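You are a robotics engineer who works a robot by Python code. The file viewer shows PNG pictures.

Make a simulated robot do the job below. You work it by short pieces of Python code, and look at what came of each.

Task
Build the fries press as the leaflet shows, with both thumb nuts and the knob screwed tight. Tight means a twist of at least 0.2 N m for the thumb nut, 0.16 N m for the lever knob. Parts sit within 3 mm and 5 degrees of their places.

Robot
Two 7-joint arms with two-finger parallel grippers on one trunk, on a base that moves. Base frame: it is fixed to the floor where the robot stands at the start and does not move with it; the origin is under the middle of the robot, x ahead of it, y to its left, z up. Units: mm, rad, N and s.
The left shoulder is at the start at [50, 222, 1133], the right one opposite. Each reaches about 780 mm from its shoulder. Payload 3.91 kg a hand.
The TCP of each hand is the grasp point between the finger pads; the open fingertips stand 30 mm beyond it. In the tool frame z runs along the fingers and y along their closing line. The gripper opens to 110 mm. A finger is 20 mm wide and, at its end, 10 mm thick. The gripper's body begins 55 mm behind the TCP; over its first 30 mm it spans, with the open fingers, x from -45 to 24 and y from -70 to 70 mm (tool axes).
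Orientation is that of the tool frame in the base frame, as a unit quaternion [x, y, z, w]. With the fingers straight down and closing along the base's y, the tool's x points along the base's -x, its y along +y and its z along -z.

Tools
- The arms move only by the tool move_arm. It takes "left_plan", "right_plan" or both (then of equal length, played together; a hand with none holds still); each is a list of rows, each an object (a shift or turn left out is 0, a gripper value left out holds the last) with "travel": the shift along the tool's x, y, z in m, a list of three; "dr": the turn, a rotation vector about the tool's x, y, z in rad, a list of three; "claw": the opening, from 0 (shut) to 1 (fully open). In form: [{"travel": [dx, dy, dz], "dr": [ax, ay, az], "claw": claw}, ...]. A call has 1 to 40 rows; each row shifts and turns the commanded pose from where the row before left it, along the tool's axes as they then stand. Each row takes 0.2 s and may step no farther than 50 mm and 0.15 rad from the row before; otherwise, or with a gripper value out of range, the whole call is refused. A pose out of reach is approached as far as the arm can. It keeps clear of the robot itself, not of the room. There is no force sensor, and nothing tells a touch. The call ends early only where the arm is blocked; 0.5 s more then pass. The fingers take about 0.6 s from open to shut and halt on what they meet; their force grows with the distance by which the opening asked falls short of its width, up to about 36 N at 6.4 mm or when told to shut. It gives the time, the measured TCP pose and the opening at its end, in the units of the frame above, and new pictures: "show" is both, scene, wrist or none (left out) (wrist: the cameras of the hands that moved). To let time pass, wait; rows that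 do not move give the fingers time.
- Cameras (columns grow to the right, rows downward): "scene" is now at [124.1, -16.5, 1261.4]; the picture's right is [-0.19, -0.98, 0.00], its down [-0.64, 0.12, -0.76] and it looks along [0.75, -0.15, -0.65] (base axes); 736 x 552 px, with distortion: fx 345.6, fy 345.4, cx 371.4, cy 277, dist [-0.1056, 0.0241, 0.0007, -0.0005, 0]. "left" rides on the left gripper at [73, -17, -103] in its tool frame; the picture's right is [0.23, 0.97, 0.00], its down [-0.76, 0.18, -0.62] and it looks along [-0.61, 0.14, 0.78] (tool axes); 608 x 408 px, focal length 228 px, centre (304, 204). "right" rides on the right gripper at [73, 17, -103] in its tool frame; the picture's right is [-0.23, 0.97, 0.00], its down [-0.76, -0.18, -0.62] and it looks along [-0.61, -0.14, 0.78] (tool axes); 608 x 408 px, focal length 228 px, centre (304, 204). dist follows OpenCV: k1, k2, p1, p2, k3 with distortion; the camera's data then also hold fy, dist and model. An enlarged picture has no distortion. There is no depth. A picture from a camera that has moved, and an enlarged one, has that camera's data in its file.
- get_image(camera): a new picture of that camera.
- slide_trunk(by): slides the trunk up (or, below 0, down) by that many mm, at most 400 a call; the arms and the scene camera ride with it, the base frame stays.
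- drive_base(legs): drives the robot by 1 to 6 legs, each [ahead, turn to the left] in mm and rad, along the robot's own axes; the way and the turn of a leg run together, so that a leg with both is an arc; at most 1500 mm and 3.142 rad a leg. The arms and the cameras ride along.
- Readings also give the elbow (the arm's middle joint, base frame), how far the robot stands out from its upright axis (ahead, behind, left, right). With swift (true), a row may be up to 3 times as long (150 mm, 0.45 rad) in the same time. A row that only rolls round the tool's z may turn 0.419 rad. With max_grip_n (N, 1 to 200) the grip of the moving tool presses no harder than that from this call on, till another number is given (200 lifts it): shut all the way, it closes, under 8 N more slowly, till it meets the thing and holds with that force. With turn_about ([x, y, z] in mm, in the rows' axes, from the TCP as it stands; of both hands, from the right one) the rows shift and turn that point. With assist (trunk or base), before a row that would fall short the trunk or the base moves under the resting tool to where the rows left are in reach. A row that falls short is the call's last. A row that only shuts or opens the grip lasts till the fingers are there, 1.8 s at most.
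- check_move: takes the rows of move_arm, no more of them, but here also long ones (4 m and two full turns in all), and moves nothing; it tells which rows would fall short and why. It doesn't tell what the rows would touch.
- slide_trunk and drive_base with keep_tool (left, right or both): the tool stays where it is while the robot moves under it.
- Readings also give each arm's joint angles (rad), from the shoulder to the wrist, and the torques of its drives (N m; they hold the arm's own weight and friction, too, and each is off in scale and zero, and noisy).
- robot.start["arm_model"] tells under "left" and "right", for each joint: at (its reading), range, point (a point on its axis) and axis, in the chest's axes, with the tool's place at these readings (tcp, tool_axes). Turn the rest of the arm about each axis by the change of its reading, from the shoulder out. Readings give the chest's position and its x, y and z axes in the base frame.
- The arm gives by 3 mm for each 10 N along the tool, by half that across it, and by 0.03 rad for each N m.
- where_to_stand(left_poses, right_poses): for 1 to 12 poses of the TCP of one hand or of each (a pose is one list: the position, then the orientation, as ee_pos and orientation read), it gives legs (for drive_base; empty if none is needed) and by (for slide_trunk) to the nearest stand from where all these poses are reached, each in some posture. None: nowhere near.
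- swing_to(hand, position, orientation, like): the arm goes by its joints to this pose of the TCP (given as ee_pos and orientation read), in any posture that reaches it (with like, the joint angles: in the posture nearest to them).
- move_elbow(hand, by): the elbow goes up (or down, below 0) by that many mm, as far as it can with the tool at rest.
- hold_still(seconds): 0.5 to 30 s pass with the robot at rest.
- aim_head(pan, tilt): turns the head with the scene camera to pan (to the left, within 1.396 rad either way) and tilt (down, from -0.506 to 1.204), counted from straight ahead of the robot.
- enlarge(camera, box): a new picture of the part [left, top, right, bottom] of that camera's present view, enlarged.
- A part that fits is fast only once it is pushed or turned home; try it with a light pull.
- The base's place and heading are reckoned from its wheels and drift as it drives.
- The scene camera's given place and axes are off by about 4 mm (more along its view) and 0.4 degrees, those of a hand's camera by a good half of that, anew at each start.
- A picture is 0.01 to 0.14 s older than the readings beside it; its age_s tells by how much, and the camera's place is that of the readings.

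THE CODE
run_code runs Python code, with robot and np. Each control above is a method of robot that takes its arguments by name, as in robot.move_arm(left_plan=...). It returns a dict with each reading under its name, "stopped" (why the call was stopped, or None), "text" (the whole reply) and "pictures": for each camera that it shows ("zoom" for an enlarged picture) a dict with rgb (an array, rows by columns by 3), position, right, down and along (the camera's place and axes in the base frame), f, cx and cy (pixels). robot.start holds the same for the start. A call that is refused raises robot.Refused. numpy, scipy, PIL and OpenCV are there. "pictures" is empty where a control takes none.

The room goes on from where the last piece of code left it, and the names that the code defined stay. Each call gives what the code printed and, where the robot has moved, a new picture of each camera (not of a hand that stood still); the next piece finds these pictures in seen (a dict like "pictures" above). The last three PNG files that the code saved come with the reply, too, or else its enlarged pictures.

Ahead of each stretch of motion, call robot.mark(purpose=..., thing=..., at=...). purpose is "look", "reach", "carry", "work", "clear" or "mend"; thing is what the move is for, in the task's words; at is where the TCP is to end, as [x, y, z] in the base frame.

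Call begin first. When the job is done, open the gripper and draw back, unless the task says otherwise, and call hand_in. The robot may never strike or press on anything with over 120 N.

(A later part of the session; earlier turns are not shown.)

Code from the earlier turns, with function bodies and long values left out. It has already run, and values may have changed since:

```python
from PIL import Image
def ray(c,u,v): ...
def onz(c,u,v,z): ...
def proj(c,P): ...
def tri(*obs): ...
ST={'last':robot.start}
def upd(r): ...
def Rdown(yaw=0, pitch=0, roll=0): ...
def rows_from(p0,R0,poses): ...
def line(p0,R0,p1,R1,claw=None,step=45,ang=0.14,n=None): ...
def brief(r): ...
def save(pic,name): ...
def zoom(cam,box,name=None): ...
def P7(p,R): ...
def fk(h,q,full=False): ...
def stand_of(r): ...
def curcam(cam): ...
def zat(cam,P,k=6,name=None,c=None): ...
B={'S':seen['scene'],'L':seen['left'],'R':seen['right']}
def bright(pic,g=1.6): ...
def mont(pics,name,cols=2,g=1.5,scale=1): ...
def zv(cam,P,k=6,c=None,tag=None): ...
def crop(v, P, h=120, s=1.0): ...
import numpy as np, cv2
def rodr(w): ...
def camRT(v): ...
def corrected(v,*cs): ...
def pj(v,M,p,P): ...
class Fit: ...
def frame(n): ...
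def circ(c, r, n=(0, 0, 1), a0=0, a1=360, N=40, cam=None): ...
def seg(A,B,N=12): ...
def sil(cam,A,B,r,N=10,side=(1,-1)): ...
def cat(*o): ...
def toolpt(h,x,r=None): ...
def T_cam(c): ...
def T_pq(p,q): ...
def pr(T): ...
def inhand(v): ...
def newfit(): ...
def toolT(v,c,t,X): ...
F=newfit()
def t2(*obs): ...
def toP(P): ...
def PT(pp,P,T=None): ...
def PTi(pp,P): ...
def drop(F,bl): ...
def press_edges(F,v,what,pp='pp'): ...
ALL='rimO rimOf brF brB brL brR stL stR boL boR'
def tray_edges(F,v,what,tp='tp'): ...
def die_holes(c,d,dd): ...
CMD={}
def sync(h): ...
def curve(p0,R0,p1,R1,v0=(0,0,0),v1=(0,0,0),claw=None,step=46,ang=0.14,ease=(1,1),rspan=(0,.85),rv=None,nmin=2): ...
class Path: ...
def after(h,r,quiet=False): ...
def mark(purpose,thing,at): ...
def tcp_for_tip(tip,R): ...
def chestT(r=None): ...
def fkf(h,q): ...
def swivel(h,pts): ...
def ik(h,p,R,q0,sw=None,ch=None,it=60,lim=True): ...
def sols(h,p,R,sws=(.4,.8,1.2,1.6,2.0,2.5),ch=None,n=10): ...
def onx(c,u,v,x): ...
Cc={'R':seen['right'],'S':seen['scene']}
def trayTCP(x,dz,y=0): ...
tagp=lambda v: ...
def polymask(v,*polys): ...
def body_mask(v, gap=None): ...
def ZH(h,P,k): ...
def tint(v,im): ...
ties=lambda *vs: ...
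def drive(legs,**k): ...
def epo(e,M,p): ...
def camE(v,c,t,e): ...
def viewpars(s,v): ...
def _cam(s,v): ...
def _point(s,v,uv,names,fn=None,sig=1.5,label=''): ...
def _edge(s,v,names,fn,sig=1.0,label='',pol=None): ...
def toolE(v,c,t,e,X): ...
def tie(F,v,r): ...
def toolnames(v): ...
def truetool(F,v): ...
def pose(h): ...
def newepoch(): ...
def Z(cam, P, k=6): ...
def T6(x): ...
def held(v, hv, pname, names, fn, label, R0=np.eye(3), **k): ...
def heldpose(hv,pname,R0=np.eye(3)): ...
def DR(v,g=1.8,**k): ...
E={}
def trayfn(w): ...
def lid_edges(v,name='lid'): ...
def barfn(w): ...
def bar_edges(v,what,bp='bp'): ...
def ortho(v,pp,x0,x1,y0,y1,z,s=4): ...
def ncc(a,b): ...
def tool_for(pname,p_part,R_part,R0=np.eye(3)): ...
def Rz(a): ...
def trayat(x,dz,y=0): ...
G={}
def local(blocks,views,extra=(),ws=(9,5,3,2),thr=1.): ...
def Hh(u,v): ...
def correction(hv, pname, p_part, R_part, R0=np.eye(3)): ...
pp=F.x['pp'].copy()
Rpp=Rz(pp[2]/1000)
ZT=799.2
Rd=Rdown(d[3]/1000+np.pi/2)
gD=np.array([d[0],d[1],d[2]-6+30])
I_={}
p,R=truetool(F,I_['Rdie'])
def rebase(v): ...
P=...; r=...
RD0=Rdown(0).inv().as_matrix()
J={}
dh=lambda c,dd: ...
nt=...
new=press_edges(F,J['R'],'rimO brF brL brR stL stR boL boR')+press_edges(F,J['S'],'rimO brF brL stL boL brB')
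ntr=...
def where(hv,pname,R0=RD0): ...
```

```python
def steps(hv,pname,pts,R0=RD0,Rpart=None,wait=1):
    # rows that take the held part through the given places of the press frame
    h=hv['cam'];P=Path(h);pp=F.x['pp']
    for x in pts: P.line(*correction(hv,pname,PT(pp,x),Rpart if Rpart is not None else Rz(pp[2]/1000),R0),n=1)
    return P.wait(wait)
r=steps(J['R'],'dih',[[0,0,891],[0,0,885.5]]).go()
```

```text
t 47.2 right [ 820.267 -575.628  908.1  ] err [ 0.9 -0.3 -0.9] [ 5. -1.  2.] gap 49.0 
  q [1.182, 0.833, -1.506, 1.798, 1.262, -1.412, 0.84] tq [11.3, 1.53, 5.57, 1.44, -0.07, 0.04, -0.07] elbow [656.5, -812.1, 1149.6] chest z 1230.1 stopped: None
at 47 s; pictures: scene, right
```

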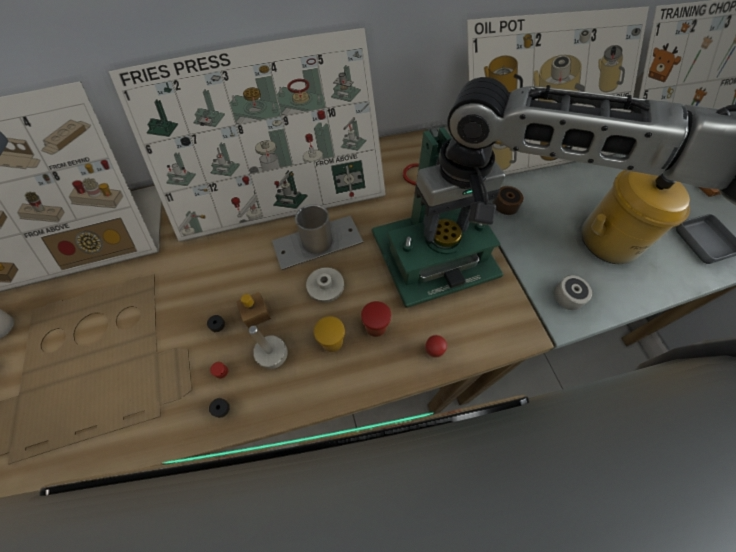

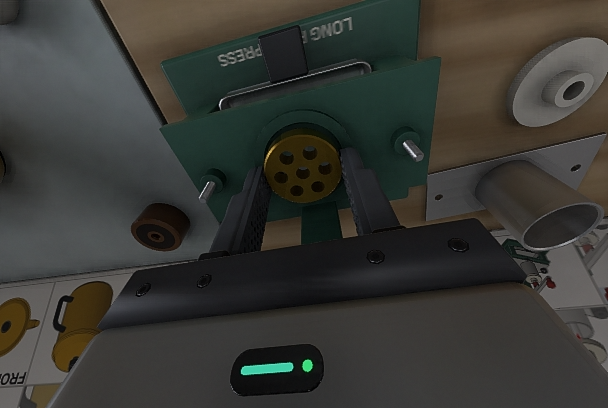

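```python
def measure_die():
    v=ZH('right',PT(pp,[-12,0,875]),2);vd=ZH('right',toolpt('right',[0,0,24]),4);s=Z('scene',PT(pp,[-15,0,875]),5.5)
    F.par('dih',F.x['dih'],[1,1,1,20,20,20]);drop(F,[b for b in F.blocks if 'dih' in b['names']])
    nt=[held(vd,v,'dih',['died'],dh,'dieH',RD0),held(s,v,'dih',['died'],dh,'dieH',RD0)]
    new=press_edges(F,v,'rimO brF brL brR stL stR')+press_edges(F,s,'rimO brF brL stL')
    local(new+nt,[v,s],['dih'],ws=(7,4,2));F.report(new+nt,lim=.5);F.show('dih');where(v,'dih');return v,vd,s
v,vd,s_=measure_die()
```

```text
dih [ 1.834 -0.083 23.565  4.357 -1.745 -0.533] +- [ 0.27  0.11  0.45 12.49 11.4   6.62]
dih in press frame [  0.298  -0.468 885.843] tilt [-0.003 -0.004  0.001]
at 47 s; pictures: 224_zoom.png, 225_zoom.png, 227_zoom.png
```

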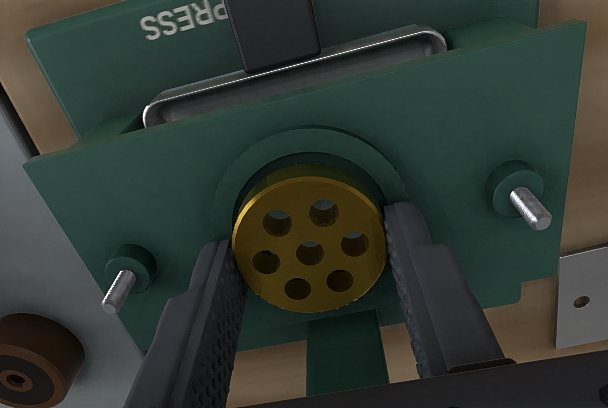

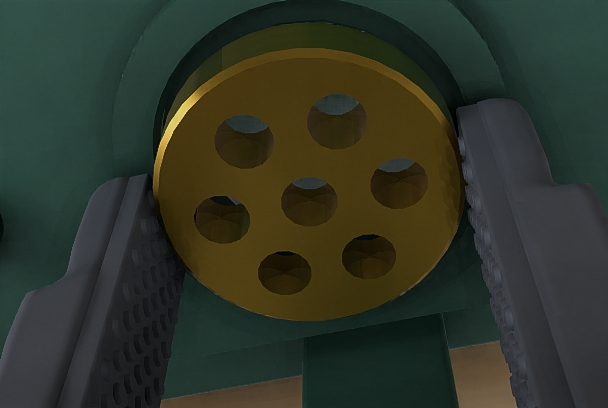

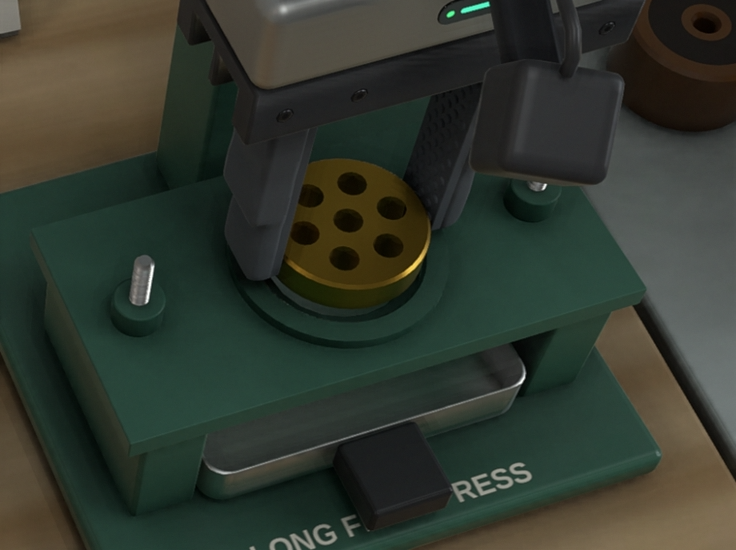

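```python
P=steps(v,'dih',[[0,0,882],[0,0,878.4]]);mark('carry','die',P.end[0]);r=P.go()
P=Path('right').grip(60/110).by([0,0,10],n=1).by([0,0,25],n=1).wait();mark('clear','die',P.end[0]);r=P.go()
```

```text
t 47.9 right [ 821.067 -575.028  902.6  ] err [ 2. -0.  1.] [ 4. -1. -1.] gap 49.0 
  q [1.171, 0.826, -1.51, 1.78, 1.26, -1.401, 0.831] tq [10.72, 2.03, 5.0, 1.78, -0.13, 0.11, -0.02] elbow [661.2, -804.2, 1146.5] chest z 1230.1 stopped: None
t 49.2 right [ 820.067 -574.928  935.6  ] err [ 1.   0.1 -1. ] [ 4. -1. -1.] gap 60.2 
  q [1.22, 0.846, -1.47, 1.831, 1.309, -1.473, 0.845] tq [11.24, 2.06, 5.28, 1.42, 0.0, -0.15, -0.01] elbow [658.3, -811.3, 1160.7] chest z 1230.0 stopped: None
at 49 s; pictures: scene, right
```

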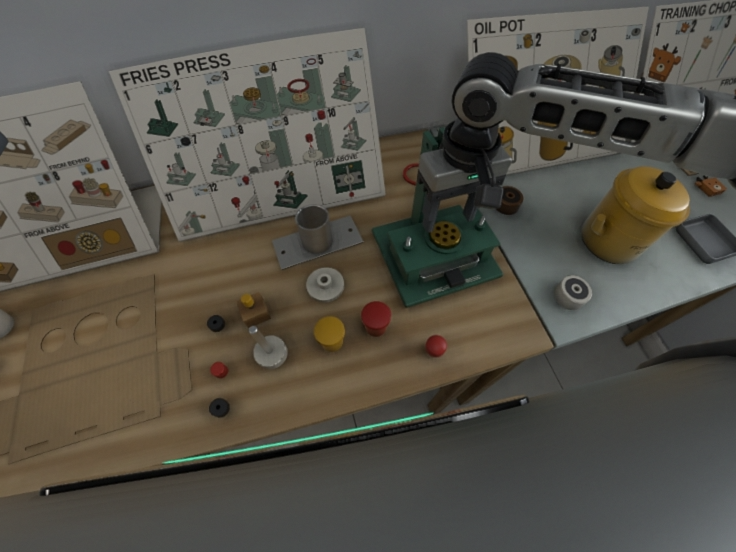

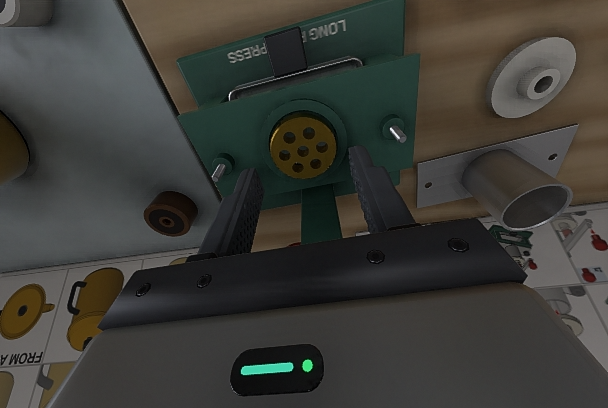

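```python
def retire(*names):
    # a part has moved: its old observations stay as they are, and are no longer snapped
    for b in F.blocks:
        if any(n in b['names'] for n in names): b['frozen']=True
drop(F,[b for b in F.blocks if 'dih' in b['names']])
K={};K['R']=ZH('right',PT(pp,[-5,0,875]),2.2);K['S']=Z('scene',PT(pp,[-15,0,875]),5.5)
F.par('die2',[pp[0],pp[1],876.4,pp[2]-1570.8])
new=press_edges(F,K['R'],'rimO brF brL brR stL stR')+press_edges(F,K['S'],'rimO brF brL stL')+[F.edge(x,['die2','died'],die_holes,label='dieH') for x in (K['R'],K['S'])]
local(new,[K['R'],K['S']],['die2'],ws=(7,4,2));F.report(new,lim=.5);print('die',PTi(pp,F.x['die2'][:3]),F.x['die2'][3]-pp[2]+1570.8)
# ring
F.par('ring',[*onz(F.fix(E['Lring']),300,213,804)]);F.par('ringd',[32,25.8,5])
def ring_edges(v,name='ring'):
    return [F.edge(v,[name,'ringd'],lambda c,p,d:circ(p,d[0],a0=95,a1=265,N=24,cam=c),label='ringO'),F.edge(v,[name,'ringd'],lambda c,p,d:circ(p,d[1],a0=-70,a1=70,N=20,cam=c),label='ringI'),
            F.edge(v,[name,'ringd'],lambda c,p,d:circ(p-[0,0,d[2]],d[0],a0=-70,a1=70,N=20,cam=c),label='ringB')]
K['Lring']=Z('left',F.x['ring'],6);K['Lseat']=Z('left',PT(pp,[0,40,870]),5);K['Llid']=Z('left',F.x['lid'],6);K['Sring']=Z('scene',F.x['ring'],6)
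nr=ring_edges(E['Lring'])+ring_edges(G['Sring'])+ring_edges(K['Lring'])
F.refine((8,5,3),free=['ring','ringd'],blocks=nr);F.report(nr);F.show('ring','ringd')
mont([DR(K['R']),DR(E['Lring']),DR(G['Sring']),G['Sfork']],'a.png',cols=2)
```

```text
die [  0.532  -0.397 879.349] 0.031072754290789817
  left33.9 ringO 24 / 24 med|r| 0.14 mean 0.04
  left33.9 ringI 20 / 20 med|r| 0.23 mean -0.04
  left33.9 ringB 20 / 20 med|r| 0.05 mean 0.04
  scene35.9 ringO 12 / 24 med|r| 0.06 mean 0.09
  scene35.9 ringI 10 / 20 med|r| 0.39 mean -0.18
  scene35.9 ringB 10 / 20 med|r| 0.25 mean -0.25
  left49.2 ringO 24 / 24 med|r| 0.28 mean -0.16
  left49.2 ringI 20 / 20 med|r| 0.08 mean 0.13
  left49.2 ringB 20 / 20 med|r| 0.07 mean 0.13
ring [1041.078 -587.401  804.046] +- [0.37 0.36 0.51]
ringd [33.019 26.501  4.381] +- [0.2  0.22 0.47]
at 49 s; pictures: a.png
```

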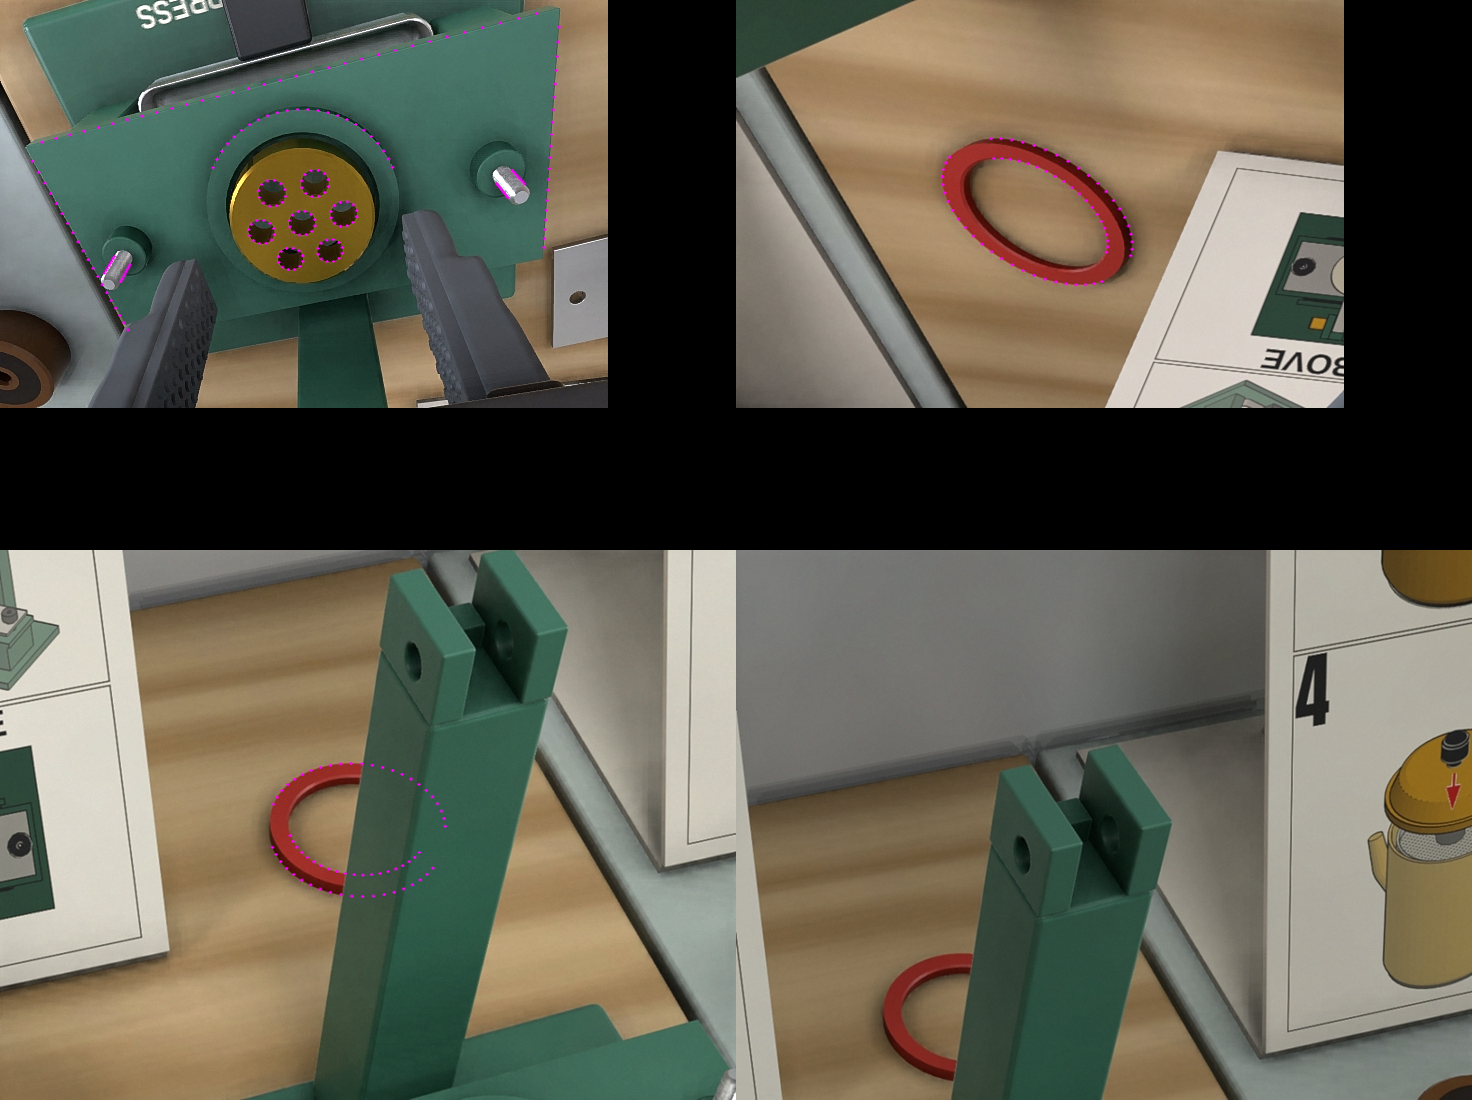

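```python
def raw(cam):
    c=curcam(cam);c.update(cam=cam,tag=cam+'%.1f'%ST['last']['time'],ep=ST['ep']);return F.fix(c)
sc=raw('scene');lc=raw('left')
pBR=onz(F.fix(G['Sring']),168,951-550,802);pBL=onz(sc,179,240,802);oBL=onz(F.fix(G['Sfork']),1265-736,1053-550,802);oBR=onz(sc,629,151,802)
print(pBR,pBL,oBL,oBR,onz(F.fix(E['Lring']),482,152,802))
def top(c,uv,P0,P1):
    n=(P1-P0)/np.linalg.norm(P1-P0);o,d=ray(c,*uv);return o+d*((P0-o)@n)/(d@n)
pTR=top(sc,(366,29),pBR,pBL);oTL=top(sc,(467,20),oBL,oBR);pTL=top(sc,(111,71),pBL,pBR);print('tops',pTR,oTL,pTL)
Sf=G['Sfork'];Rf=Cc['Rfork']
for n,a,b in (('topBL',(1000,772),(395,684)),('topFL',(1050,852),(194,641)),('holeL',(1021,853),(325,595)),('floorFL',(1040,916),(276,523)),('floorBL',(990,842),(456,578)),('topFLin',(1079,846),(171,646)),('topFRin',(1142,830),(110,660)),('topFR',(1171,824),(89,666))):
    P_,e=t2((Sf,a[0]-736,a[1]-550),(Rf,b[0],b[1]-408));print(n,PTi(pp,P_),e)
print('ring in press frame',PTi(pp,F.x['ring']),PTi(pp,pBR),PTi(pp,pTR),PTi(pp,oBL),PTi(pp,oTL))
print('wall',onz(F.fix(G['Sring']),415,560-550,799),onz(F.fix(G['Sring']),140,610-550,799))
```

```text
[ 989.692 -506.314  802.   ] [937.925 -89.084 802.   ] [1004.629 -696.685  802.   ] [ 1064.325 -1135.13    802.   ] [ 990.162 -508.509  802.   ]
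tops [1132.034 -488.654 1064.079] [1155.753 -676.109 1061.998] [1089.591  -70.267 1060.393]
topBL [  93.416   16.912 1013.139] [0.23, 0.23]
topFL [  60.723   17.696 1013.588] [0.45, 0.45]
holeL [  74.856   17.295 1001.741] [0.21, 0.21]
floorFL [ 61.712  16.179 991.846] [0.18, 0.18]
floorBL [ 92.949  17.    992.291] [0.4, 0.4]
topFLin [  61.098    9.492 1013.05 ] [0.5, 0.5]
topFRin [  60.756   -7.811 1013.271] [0.18, 0.18]
topFR [  61.29   -16.235 1012.775] [0.38, 0.38]
ring in press frame [215.399 -53.491 804.046] [179.758  35.645 802.   ] [ 322.924   26.898 1064.079] [ 159.524 -154.236  802.   ] [ 311.858 -161.728 1061.998]
wall [1195.863 -647.255  799.   ] [1180.933 -527.508  799.   ]
at 49 s; pictures: none, as the robot has not moved
```

```python
def boxpts(x0,x1,y0,y1,z0,z1,d=8):
    g=[np.linspace(a,b,max(2,int(abs(b-a)/d)+2)) for a,b in ((x0,x1),(y0,y1),(z0,z1))]
    P=np.stack(np.meshgrid(*g,indexing='ij'),-1);m=np.ones(P.shape[:3],bool);m[1:-1,1:-1,1:-1]=False;return P[m]
def grip_pts(h,gap):
    g=gap/2;o=[];s=1 if h=='right' else -1
    for sg in (1,-1):
        o+=[('finger',boxpts(-10,10,sg*g,sg*(g+10),5,30,5),0),('finger',boxpts(-12,12,sg*g,sg*(g+17),-55,5,6),0)]
    w=max(66,g+15)
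    o+=[('body',boxpts(-45,24,-w,w,-75,-55),0),('body',boxpts(-45,24,-58,58,-105,-75),0)]
    th=np.linspace(0,2*np.pi,24,endpoint=False)
    o+=[('flange',np.array([[43*np.cos(t),43*np.sin(t),z] for t in th for z in (-108,-120,-135,-150)]),0),('wrist',np.array([[0,0,-190.]]),52),('camera',np.array([[82,19*s,-114.]]),27),('bracket',np.array([[50,12*s,-135.],[65,15*s,-130]]),16)]
    return o
def sd_box(P,c,M,hs):
    q=np.abs((P-c)@M)-hs;return np.linalg.norm(np.maximum(q,0),axis=1)+np.minimum(q.max(1),0)
def sd_cyl(P,c,r,z0,z1):
    q=np.stack([np.linalg.norm(P[:,:2]-np.array(c)[:2],axis=1)-r,np.abs(P[:,2]-(z0+z1)/2)-(z1-z0)/2],1);return np.linalg.norm(np.maximum(q,0),axis=1)+np.minimum(q.max(1),0)
def pbox(x0,x1,y0,y1,z0,z1):
    return lambda P:sd_box(PTi(F.x['pp'],P),np.array([x0+x1,y0+y1,z0+z1])/2,np.eye(3),np.abs([x1-x0,y1-y0,z1-z0])/2)
def pcyl(x,y,r,z0,z1): return lambda P:sd_cyl(PTi(F.x['pp'],P),(x,y),r,z0,z1)
def cyl(c,r,z1,z0=799): return lambda P:sd_cyl(P,c,r,z0,z1)
def slab(B0,B1,T0):
    a=(B1-B0);b=(T0-B0);la,lb=np.linalg.norm(a),np.linalg.norm(b);a=a/la;b=b/lb;n=np.cross(a,b);n/=np.linalg.norm(n)
    return lambda P:sd_box(P,(B1+T0)/2,np.array([a,b,n]).T,np.array([la/2,lb/2,3]))
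ENV=dict(post=pbox(61,94.5,-17.5,17.5,815,1013.5),bridge=pbox(-42,42,-86,86,815,867.3),base=pbox(-76,100,-95,95,799,815),studL=pcyl(0,67,3,867,895),studR=pcyl(0,-67,3,867,895),bossL=pcyl(0,67,8,867,876.4),bossR=pcyl(0,-67,8,867,876.4),
  leafP=slab(pBR,pBL,pTR),leafO=slab(oBL,oBR,oTL),wall=lambda P:(np.array([1190,-600,0])-P)@np.array([.993,.119,0]),table=lambda P:P[:,2]-799,
  cupR=cyl((706,-441),23,846),cupY=cyl((689,-366),23,846),knob=cyl((649,-527),16,836),plunger=cyl((684.5,-271),26,815),rod=cyl((684.5,-271),6,904),pinblock=cyl((758,-245),29,830),pin=cyl((758,-245),8,858),
  lid=cyl((795,-366.4),33,822),barrel=cyl((892,-359),29,873),nut1=cyl((607,-194),14,818),nut2=cyl((744,-181),14,818),cap=cyl((665,-191),11,819),brown=cyl(onz(sc,508,195,828),25,830),oilpot=cyl(onz(sc,640,215,880),85,1000))
def clear(h,poses,gap,skip=(),extra=None,lim=25,elbow=None,sub=3,start=None):
    res={};parts=grip_pts(h,gap)+(extra or []);prev=start or poses[0][:2];k=0
    for k,(p,R,*_) in enumerate(poses):
        for q,Q,_ in line(prev[0],prev[1],p,R,n=sub):
            for nm,P,rad in parts:
                W=Q.apply(P)+q
                for e,f in ENV.items():
                    if e in skip: continue
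                    d=f(W).min()-rad
                    if d<res.get((nm,e),(1e9,))[0]: res[nm,e]=(d,k)
        prev=(p,R)
    print('clearance:',', '.join('%s-%s %.0f (row %d)'%(*a,*b) for a,b in sorted(res.items(),key=lambda t:t[1][0]) if b[0]<lim))
def arm_clear(h,pts,skip=('table',)):
    W=np.array([pts[5]+(pts[3]-pts[5])*t for t in np.linspace(.15,1,18)]+[pts[3]+(pts[1]-pts[3])*t for t in np.linspace(0,1,12)])
    return sorted([(round(float(f(W).min()-48)),e) for e,f in ENV.items() if e not in skip])[:3]
def chest_at(hd,z=1231): return Rz(hd).as_matrix(),np.array([390,-389,z])
ring=F.x['ring'].copy();Rr=Rdown(pp[2]/1000+.06);gR=np.array([ring[0],ring[1],ZT+.8+30])
q=np.array(ST['last']['right_joint angles'])
for hd in (.4,.5,.6):
    for sw in (1.1,1.4,1.7):
        qq,e,pts=ik('right',gR,Rr,q,sw,chest_at(hd));print(hd,sw,np.round(qq,2),round(e,4),arm_clear('right',pts))
P=Path('right').curve(PT(pp,[75,-28,1072]),Rr,v0=(-5,0,95),v1=Rpp.apply([-55,22,0]),step=38,ease=(1,0),claw=80/110).curve(gR+[0,0,45],Rr,v0=Rpp.apply([110,-40,0]),v1=(0,0,170),step=38,ease=(0,1)).wait()
clear('right',P.P+[(gR,Rr)],80)
```

```text
0.4 1.1 [ 0.87  0.67 -0.79  0.75  1.   -1.38  0.07] 0.0 [(8, 'post'), (93, 'leafP'), (95, 'leafO')]
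0.4 1.4 [ 0.99  0.73 -1.14  0.75  1.27 -1.27  0.12] 0.0 [(17, 'post'), (95, 'leafO'), (95, 'leafP')]
0.4 1.7 [ 1.13  0.76 -1.52  0.75  1.54 -1.17  0.14] 0.0 [(24, 'post'), (95, 'leafO'), (95, 'leafP')]
0.5 1.1 [ 0.69  0.81 -0.6   0.91  0.98 -1.41  0.11] 0.0001 [(10, 'post'), (94, 'leafO'), (94, 'leafP')]
0.5 1.4 [ 0.83  0.9  -0.98  0.91  1.24 -1.29  0.17] 0.0 [(21, 'post'), (93, 'leafO'), (96, 'leafP')]
0.5 1.7 [ 1.03  0.95 -1.41  0.91  1.5  -1.16  0.2 ] 0.0 [(29, 'post'), (93, 'leafO'), (97, 'leafP')]
0.6 1.1 [ 0.47  0.91 -0.37  1.02  0.97 -1.43  0.13] 0.0 [(10, 'post'), (93, 'leafO'), (94, 'leafP')]
0.6 1.4 [ 0.6   1.03 -0.74  1.03  1.22 -1.3   0.2 ] 0.0001 [(22, 'post'), (92, 'leafO'), (96, 'leafP')]
0.6 1.7 [ 0.86  1.11 -1.22  1.02  1.47 -1.15  0.24] 0.0 [(32, 'post'), (92, 'leafO'), (97, 'leafP')]
clearance: finger-table 1 (row 16), body-leafP 16 (row 14), camera-post 17 (row 13), body-post 17 (row 0)
at 49 s; pictures: none, as the robot has not moved
```

```python
mark('reach','ring',gR)
r=upd(robot.drive_base(legs=[[0,0.48]],keep_tool='right'));brief(r);newepoch();sync('right');sync('left')
print('swivel',swivel('right',fkf('right',r['right_joint angles'])[2]))
def arc_to_ring():
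    return Path('right').curve(PT(pp,[75,-28,1072]),Rr,v0=(-5,0,95),v1=Rpp.apply([-55,22,0]),step=38,ease=(1,0),claw=80/110).curve(gR+[0,0,55],Rr,v0=Rpp.apply([115,-40,0]),v1=(0,0,170),step=36,ease=(0,1)).wait()
P=arc_to_ring();clear('right',P.P,80,start=CMD['right']);P.check()
```

```text
left [547.6, -0.4, 1222.1] [-0.257, 0.966, -0.001, 0.0] gap 110.0 q [2.011, 1.115, -1.408, 2.065, -1.11, 1.95, -2.084]
right [820.8, -575.3, 935.5] [-0.092, 0.996, 0.004, -0.005] gap 60.2 q [1.03, 1.621, -1.454, 2.208, 1.344, -1.216, 0.962]
t 54.2 stopped None chest [389.1, -389.9, 1230.0] base [393.3, -391.1, 0.523]
swivel 1.805581333212099
clearance: body-post 15 (row 0), body-leafP 16 (row 14), camera-post 17 (row 13), finger-studR 21 (row 0), finger-studL 22 (row 0)
16 rows: every row is in reach
at 54 s; pictures: scene, left
```

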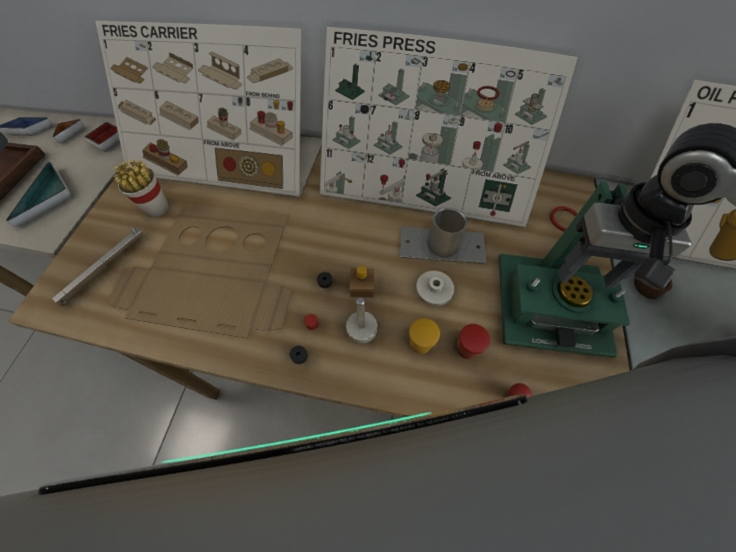

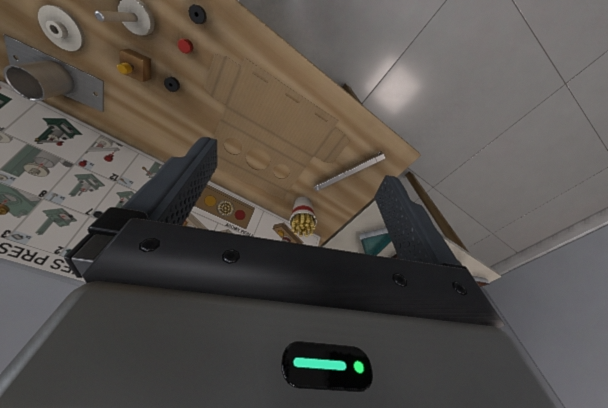

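```python
M_={};M_['R']=ZH('right',PT(pp,[-5,0,875]),2.2);M_['S']=Z('scene',PT(pp,[-15,0,875]),5);M_['Slid']=Z('scene',F.x['lid'],6);M_['Llid']=Z('left',F.x['lid'],5);M_['Sring']=Z('scene',F.x['ring'],6)
new=press_edges(F,M_['R'],'rimO brF brL brR stL stR')+press_edges(F,M_['S'],'rimO brF brL stL stR')+[F.edge(x,['die2','died'],die_holes,label='dieH') for x in (M_['R'],M_['S'])]+lid_edges(M_['Slid'])+lid_edges(M_['Llid'])+bar_edges(M_['Slid'],'F hL hR')
Image.fromarray(np.hstack([DR(M_['R']),DR(M_['S'])[:408]])).save('b.png')
local(new,[M_['R'],M_['S'],M_['Llid']],[ST['ep']],ws=(14,9,5,3,2));F.report(new,lim=.5);F.show(ST['ep'])
F.solve(it=3);F.show('pp','bridge','stud','zt','die2','ring','cal_Xright','cal_right','cal_scene');F.report([b for b in F.blocks if b['kind']=='tie'],lim=1.8)
mont([DR(M_['R']),DR(M_['S'])],'a.png')
rebase(M_['R']);print(CMD['right'][0],pose('right')[0])
```

```text
ep54 [-0.571  0.247  0.455] +- [0.39 0.57 1.13]
pp [ 819.069 -574.641  183.511] +- [0.56 0.36 1.09]
bridge [ 41.935  85.67  866.963] +- [0.05 0.08 0.73]
stud [ 67.011 894.534   2.96    7.956 876.085] +- [0.07 0.78 0.02 0.04 0.74]
zt [798.574] +- [0.89]
die2 [  819.59   -574.928   879.191 -1386.674] +- [0.62 0.38 0.84 6.76]
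ring [1041.109 -587.987  803.19 ] +- [0.98 0.72 1.14]
cal_Xright [ 0.097 -1.797 -1.064  0.224  2.084 -1.187] +- [0.18 0.34 0.74 1.11 0.93 0.8 ]
cal_right [-0.263 -2.608 -0.628  1.65   1.18   0.66 ] +- [0.28 0.4  0.76 1.11 0.94 0.84]
cal_scene [ 4.04   3.322  1.306  8.283  1.95  -1.767] +- [0.55 0.61 0.85 1.12 1.01 1.  ]
   tie right16.0 [-1.4  1.7 -2.1 -0.6  0.1  0.5]
   tie right41.7 [ 0.2 -1.8 -0.1  0.  -0.2 -0.3]
[ 821.506 -574.597  935.654] [ 820.56  -574.922  935.5  ]
at 54 s; pictures: b.png, a.png
```

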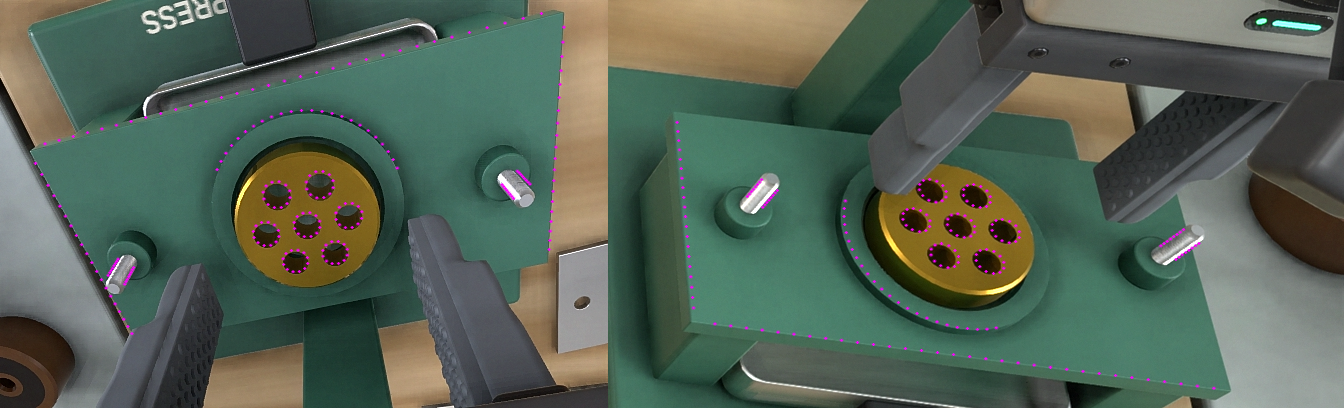

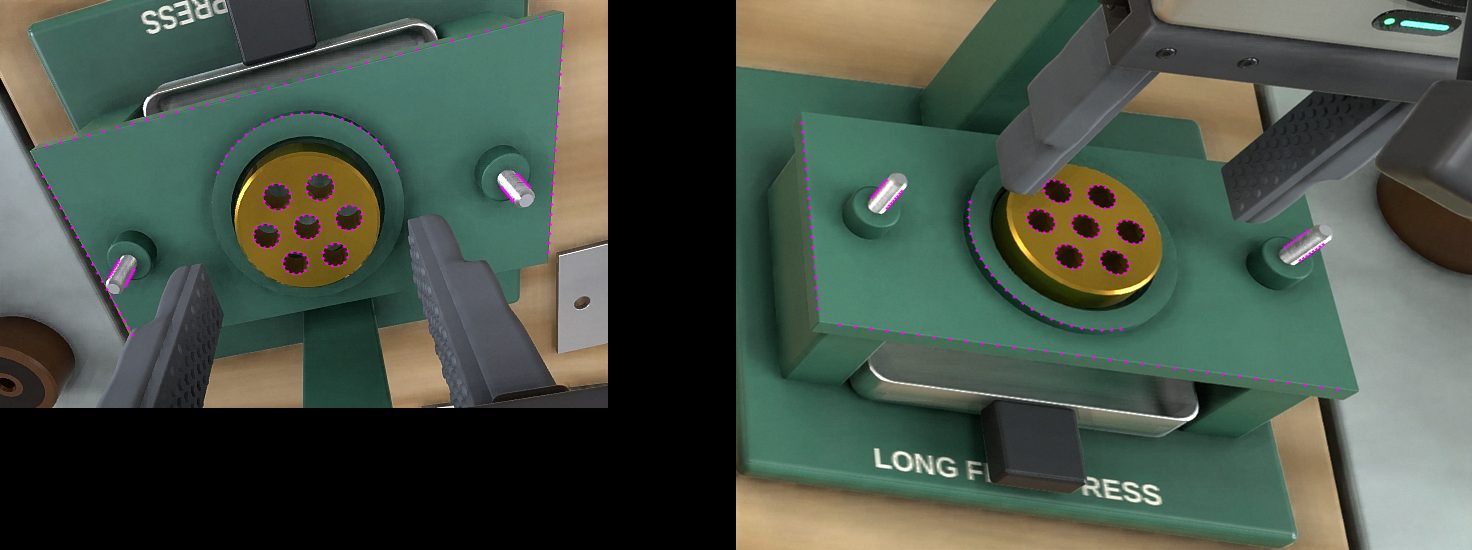

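```python
pp=F.x['pp'].copy();Rpp=Rz(pp[2]/1000);ZT=798.8
ring=F.x['ring'].copy();Rr=Rdown(pp[2]/1000+.08);gR=np.array([ring[0],ring[1],ZT+.8+30])
P=Path('right').curve(PT(pp,[75,-30,1075]),Rr,v0=(-25,0,105),v1=Rpp.apply([-60,24,0]),step=34,ease=(1,0),claw=80/110).curve(gR+[0,0,55],Rr,v0=Rpp.apply([122,-45,0]),v1=(0,-6,170),step=32,ease=(0,1)).wait()
clear('right',P.P,80,start=CMD['right'])
mark('reach','ring',gR)
if 'short' not in P.check()['text']: r=P.go()
print('swivel',swivel('right',fkf('right',r['right_joint angles'])[2]))
```

```text
clearance: body-post 14 (row 0), body-leafP 16 (row 17), camera-post 18 (row 17), finger-studR 21 (row 0), finger-studL 21 (row 0)
19 rows: every row is in reach
t 58.6 right [1041.767 -587.489  883.7  ] err [ 0.7  0.5 -0.9] [-2.  2. -2.] gap 80.0 
  q [1.011, 1.063, -1.232, 1.075, 1.415, -1.307, 0.243] tq [10.76, 6.61, 4.51, 0.72, -0.02, -0.1, -0.05] elbow [789.4, -709.2, 1151.9] chest z 1232.1 stopped: None
swivel 1.5756774673368605
at 59 s; pictures: scene, right
```

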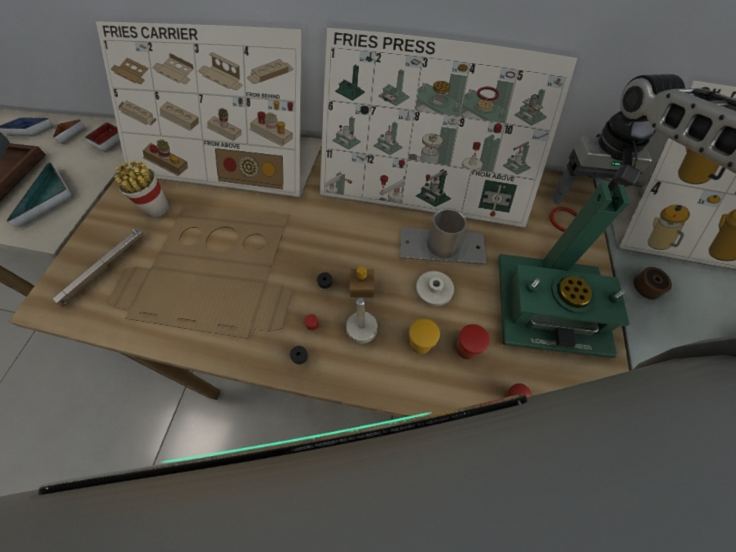

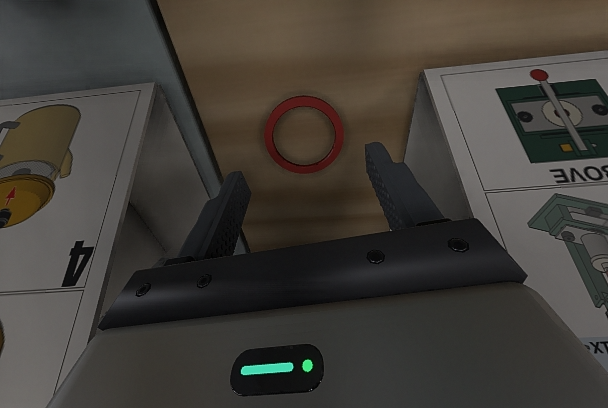

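```python
N_={};N_['R']=ZH('right',F.x['ring'],3.5);N_['S']=Z('scene',[1000,-600,900],3);N_['Sring']=Z('scene',F.x['ring'],6);N_['Sp']=Z('scene',PT(pp,[-15,0,875]),5)
new=ring_edges(N_['R'])+ring_edges(N_['Sring'])+press_edges(F,N_['Sp'],ALL)
local(new,[N_['R'],N_['Sring']],['ring','ringd'],ws=(10,6,3,2));F.report(new,lim=.3);F.solve(it=3);F.show('ring','ringd','zt')
p,R=truetool(F,N_['R']);print(p,CMD['right'][0],F.x['ring']-p)
for sw in (1.3,1.45,1.6):
    qq,e,pts=ik('right',gR,Rr,r['right_joint angles'],sw);print(sw,arm_clear('right',pts))
mont([DR(N_['R']),N_['S']],'a.png',g=1.8)
```

```text
scene58.6 boL 20 / 20 med|r| 0.38 mean 0.14
ring [1041.008 -587.794  803.717] +- [0.72 0.51 0.88]
ringd [32.946 26.662  4.632] +- [0.11 0.09 0.23]
zt [798.568] +- [0.89]
[1041.873 -588.095  883.484] [1041.109 -587.987  884.6  ] [ -0.865   0.302 -79.767]
1.3 [(17, 'post'), (93, 'leafO'), (96, 'leafP')]
1.45 [(22, 'post'), (93, 'leafO'), (96, 'leafP')]
1.6 [(27, 'post'), (93, 'leafO'), (97, 'leafP')]
at 59 s; pictures: a.png
```

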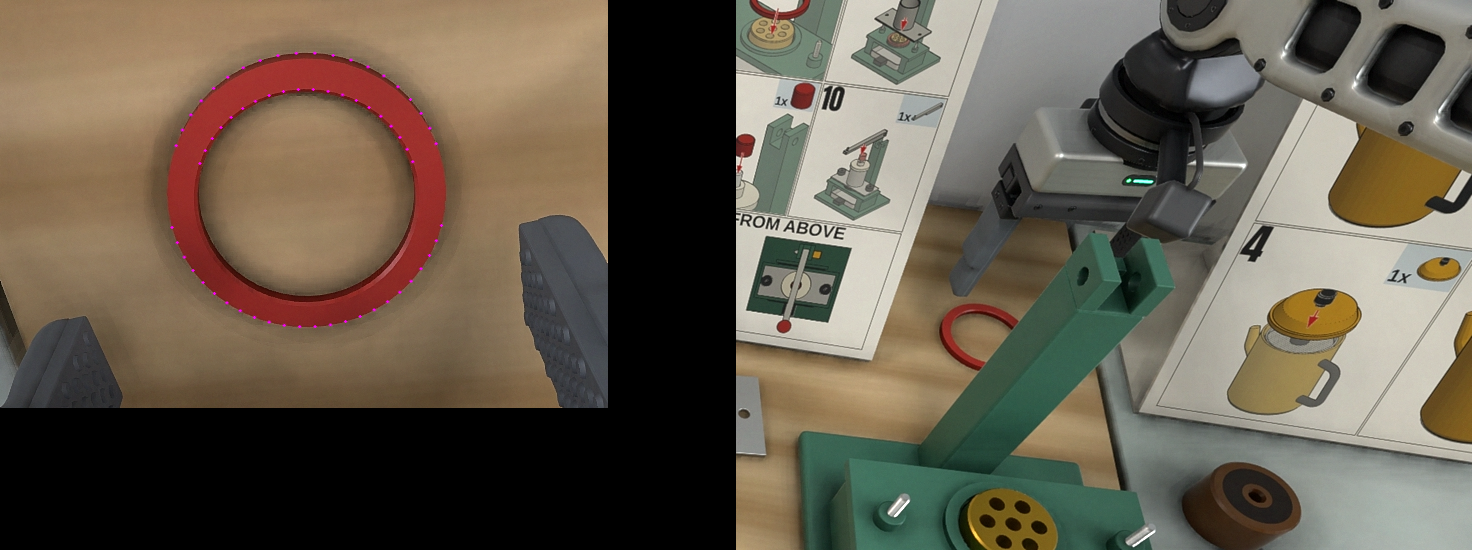

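```python
rebase(N_['R']);ring=F.x['ring'].copy();gR=np.array([ring[0],ring[1],ring[2]-4.3+30])
P=Path('right')
for dz in (42,26,12,4,0): P.line(gR+[0,0,dz],Rr,n=1)
mark('reach','ring',gR);r=P.wait().grip(0).go(max_grip_n=18)
if 62<r['right_finger_gap']<68:
    mark('carry','ring',PT(pp,[0,0,902]))
    r=Path('right').by([0,0,8],n=1).by([0,0,20],n=1).go()
```

```text
t 61.4 right [1038.581 -588.256  831.6  ] err [-2.4 -0.5  2.2] [8. 1. 0.] gap 65.1 
  q [0.93, 0.976, -1.236, 0.942, 1.401, -1.203, 0.195] tq [10.19, 6.87, 3.92, 0.85, -0.05, 0.0, -0.06] elbow [789.2, -687.6, 1127.1] chest z 1232.1 stopped: None
t 62.2 right [1039.081 -588.956  857.8  ] err [-1.9 -1.2  0.4] [8. 1. 0.] gap 65.1 
  q [0.96, 1.028, -1.222, 1.03, 1.395, -1.262, 0.232] tq [11.09, 6.11, 4.36, 0.37, -0.08, -0.14, -0.07] elbow [790.7, -697.0, 1140.1] chest z 1232.1 stopped: None
at 62 s; pictures: scene, right
```

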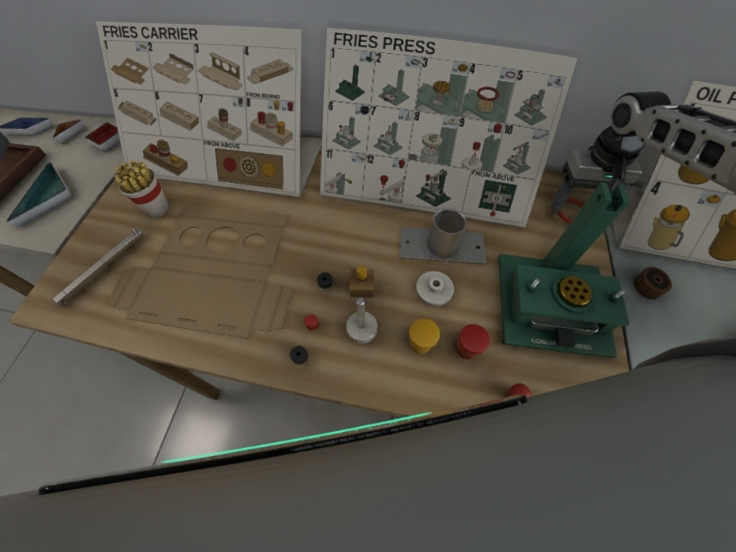

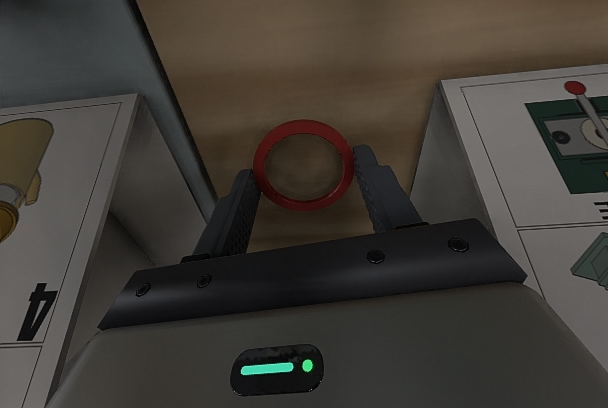

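```python
retire('ring')
O={};O['R']=ZH('right',toolpt('right',[0,0,27]),3.2)
F.par('rih',[0,0,27,0,0,0],[3,1,3,60,60,1e-6])
ringfns=[lambda c,d:circ([0,0,0],d[0],a0=110,a1=250,N=24,cam=c),lambda c,d:circ([0,0,0],d[1],a0=-80,a1=80,N=24,cam=c),lambda c,d:circ([0,0,-d[2]],d[0],a0=-55,a1=55,N=20,cam=c)]
nt=[held(O['R'],O['R'],'rih',['ringd'],f,'ring%d'%i,RD0) for i,f in enumerate(ringfns)]
local(nt,[],['rih'],ws=(12,8,4,2));F.report(nt);F.show('rih')
mont([DR(O['R'],2.5)],'a.png',cols=1)
```

```text
zero ring0 22 / 24 med|r| 0.10 mean -0.02
  zero ring1 23 / 24 med|r| 0.65 mean 0.78
  zero ring2 19 / 20 med|r| 1.10 mean -0.85
rih [-0.253  0.108 27.155  9.156  2.568  0.   ] +- [ 0.27  0.09  0.58  8.17 10.8   0.  ]
at 62 s; pictures: a.png
```

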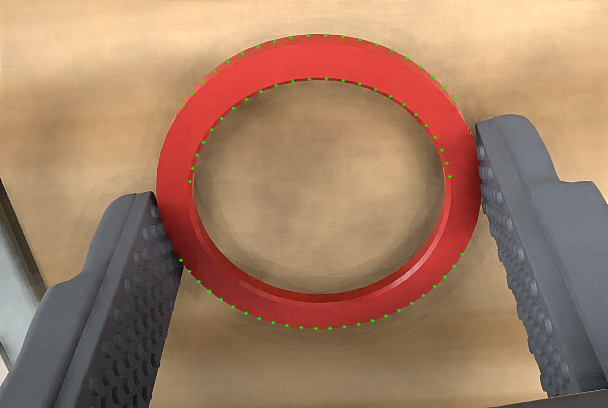

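```python
Rq=Rdown(pp[2]/1000);tR=PT(pp,[0,0,876.2+27.2])
P=Path('right').curve(PT(pp,[75,-30,1080]),Rr,v0=(0,-6,185),v1=Rpp.apply([122,-45,0]),step=32,ease=(1,0)).curve(tR+[0,0,22],Rq,v0=Rpp.apply([-66,24,0]),v1=(-25,0,115),step=32,ease=(0,1),rspan=(0,.5)).wait()
ringpts=[('ring',circ([0,0,32],33,N=24)[0],0)]
clear('right',P.P,66,extra=ringpts,start=CMD['right'])
mark('carry','ring',tR)
if 'short' not in P.check()['text']: r=P.go()
```

```text
clearance: body-leafP 16 (row 0), body-post 16 (row 18), camera-post 18 (row 0), ring-post 19 (row 13), finger-studL 21 (row 18), finger-studR 21 (row 18), finger-bossL 25 (row 18), finger-bossR 25 (row 18)
20 rows: every row is in reach
t 66.4 right [ 816.275 -575.653  926.   ] err [-2.8 -1.   0.6] [ 2. -4.  1.] gap 65.1 
  q [0.923, 1.621, -1.381, 2.229, 1.3, -1.196, 1.0] tq [4.44, 6.14, 4.1, 1.32, -0.12, -0.07, 0.0] elbow [695.7, -808.1, 1228.6] chest z 1227.2 stopped: None
at 66 s; pictures: scene, right
```

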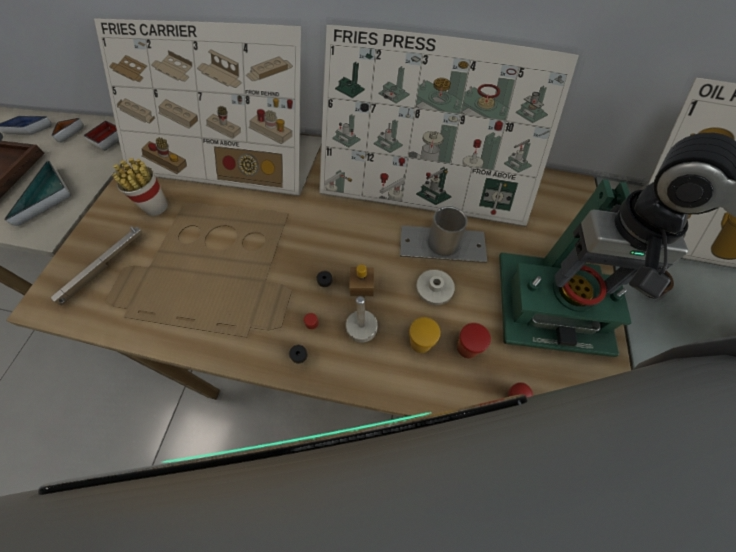

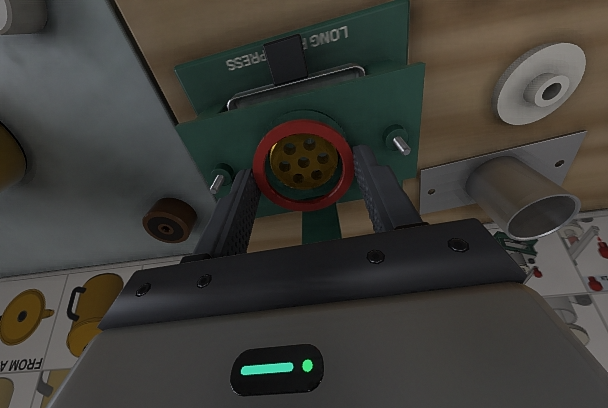

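```python
def measure_ring():
    v=ZH('right',PT(pp,[-5,0,875]),2);vd=ZH('right',toolpt('right',[0,0,27]),3.2);s=Z('scene',PT(pp,[-15,0,880]),5.5)
    drop(F,[b for b in F.blocks if 'rih' in b['names']]);F.par('rih',F.x['rih'],[2,1,2,60,60,1e-6])
    nt=[held(vd,v,'rih',['ringd'],ringfns[i],'ring%d'%i,RD0) for i in (0,2)]+[held(s,v,'rih',['ringd'],lambda c,d:circ([0,0,-d[2]],d[0],a0=-10,a1=80,N=20,cam=c),'ringS',RD0)]
    new=press_edges(F,v,'brF brL brR stL stR')+press_edges(F,s,'brF brL stL stR')
    local(new+nt,[v,s],['rih'],ws=(10,6,4,2));F.report(new+nt,lim=.5);F.show('rih');where(v,'rih');print('die',PTi(F.x['pp'],F.x['die2'][:3]))
    mont([DR(v),DR(vd),DR(s)],'a.png',cols=3,scale=.8);return v
v=measure_ring()
```

```text
right66.4 brR 15 / 20 med|r| 0.58 mean -0.01
rih [ 0.152 -0.101 26.706 -6.186 -5.871  0.   ] +- [0.14 0.11 0.32 8.   7.15 0.  ]
rih in press frame [ -2.945   0.382 899.597] tilt [ 0.005 -0.009 -0.001]
die [  0.47   -0.383 879.151]
at 66 s; pictures: a.png
```

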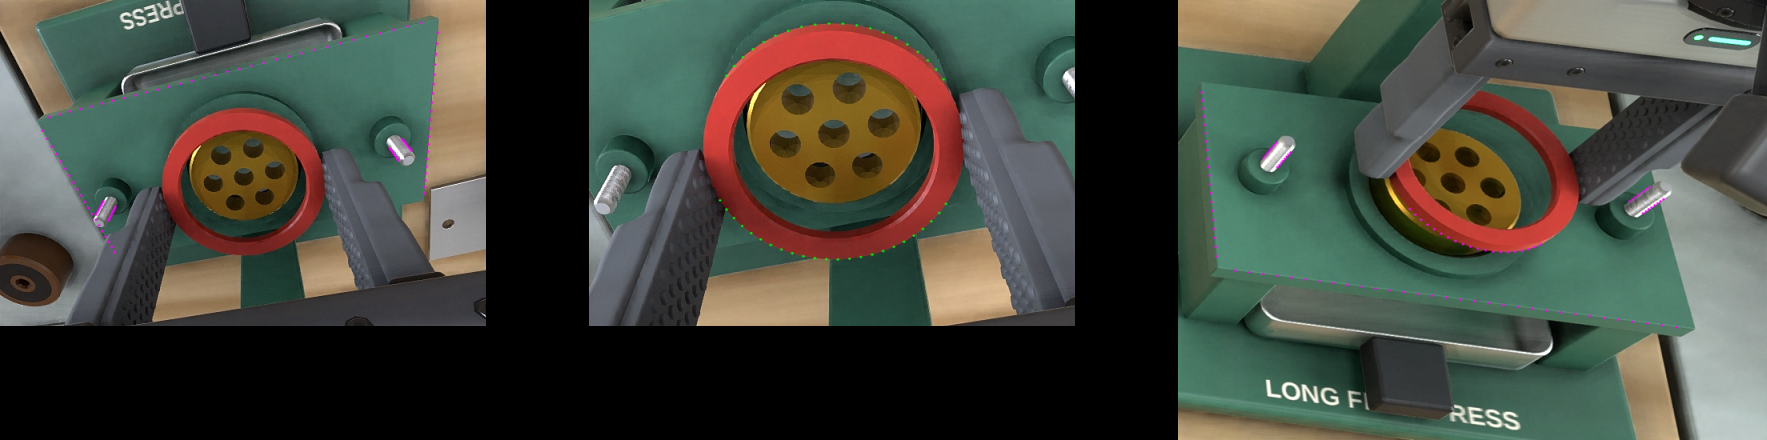

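```python
P=steps(v,'rih',[[0.4,-.35,892],[0.4,-.35,886]]);r=P.go()
```

```text
t 67.2 right [ 820.175 -574.351  913.6  ] err [-2.5  0.2  1.8] [ 7. -4.  2.] gap 65.1 
  q [0.904, 1.581, -1.393, 2.187, 1.278, -1.185, 1.004] tq [4.45, 5.98, 4.34, 1.47, -0.16, -0.16, -0.01] elbow [705.5, -806.6, 1220.5] chest z 1227.2 stopped: None
at 67 s; pictures: scene, right
```

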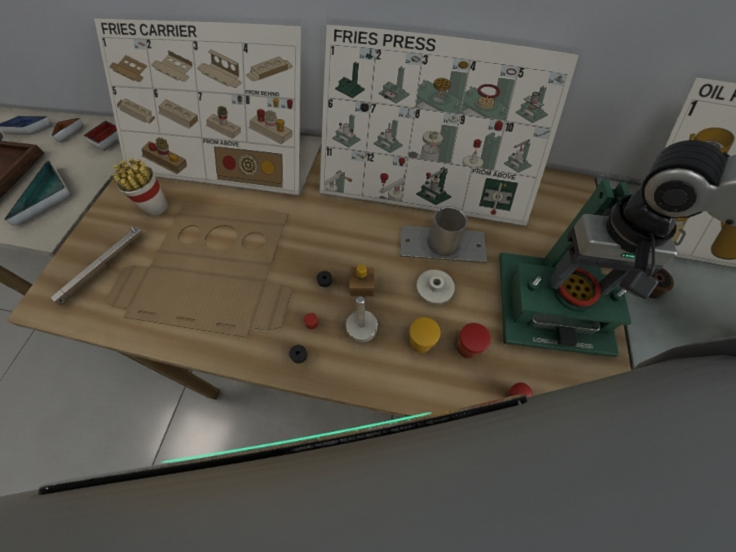

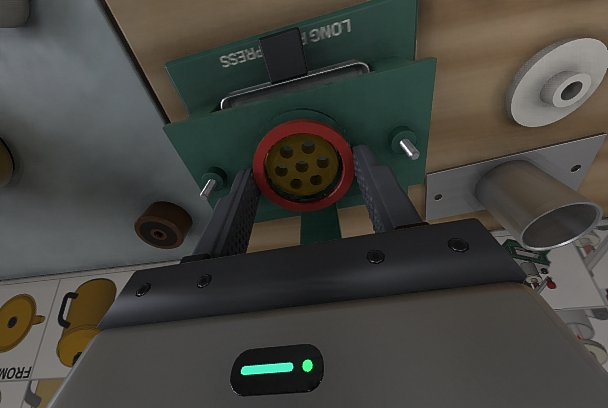

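```python
v=measure_ring()
```

```text
rih [ 0.116 -0.089 26.802 -4.921 -8.453  0.   ] +- [0.14 0.11 0.32 8.17 7.06 0.  ]
rih in press frame [  1.54    0.634 885.949] tilt [-0.006 -0.002 -0.001]
die [  0.47   -0.383 879.151]
at 67 s; pictures: a.png
```

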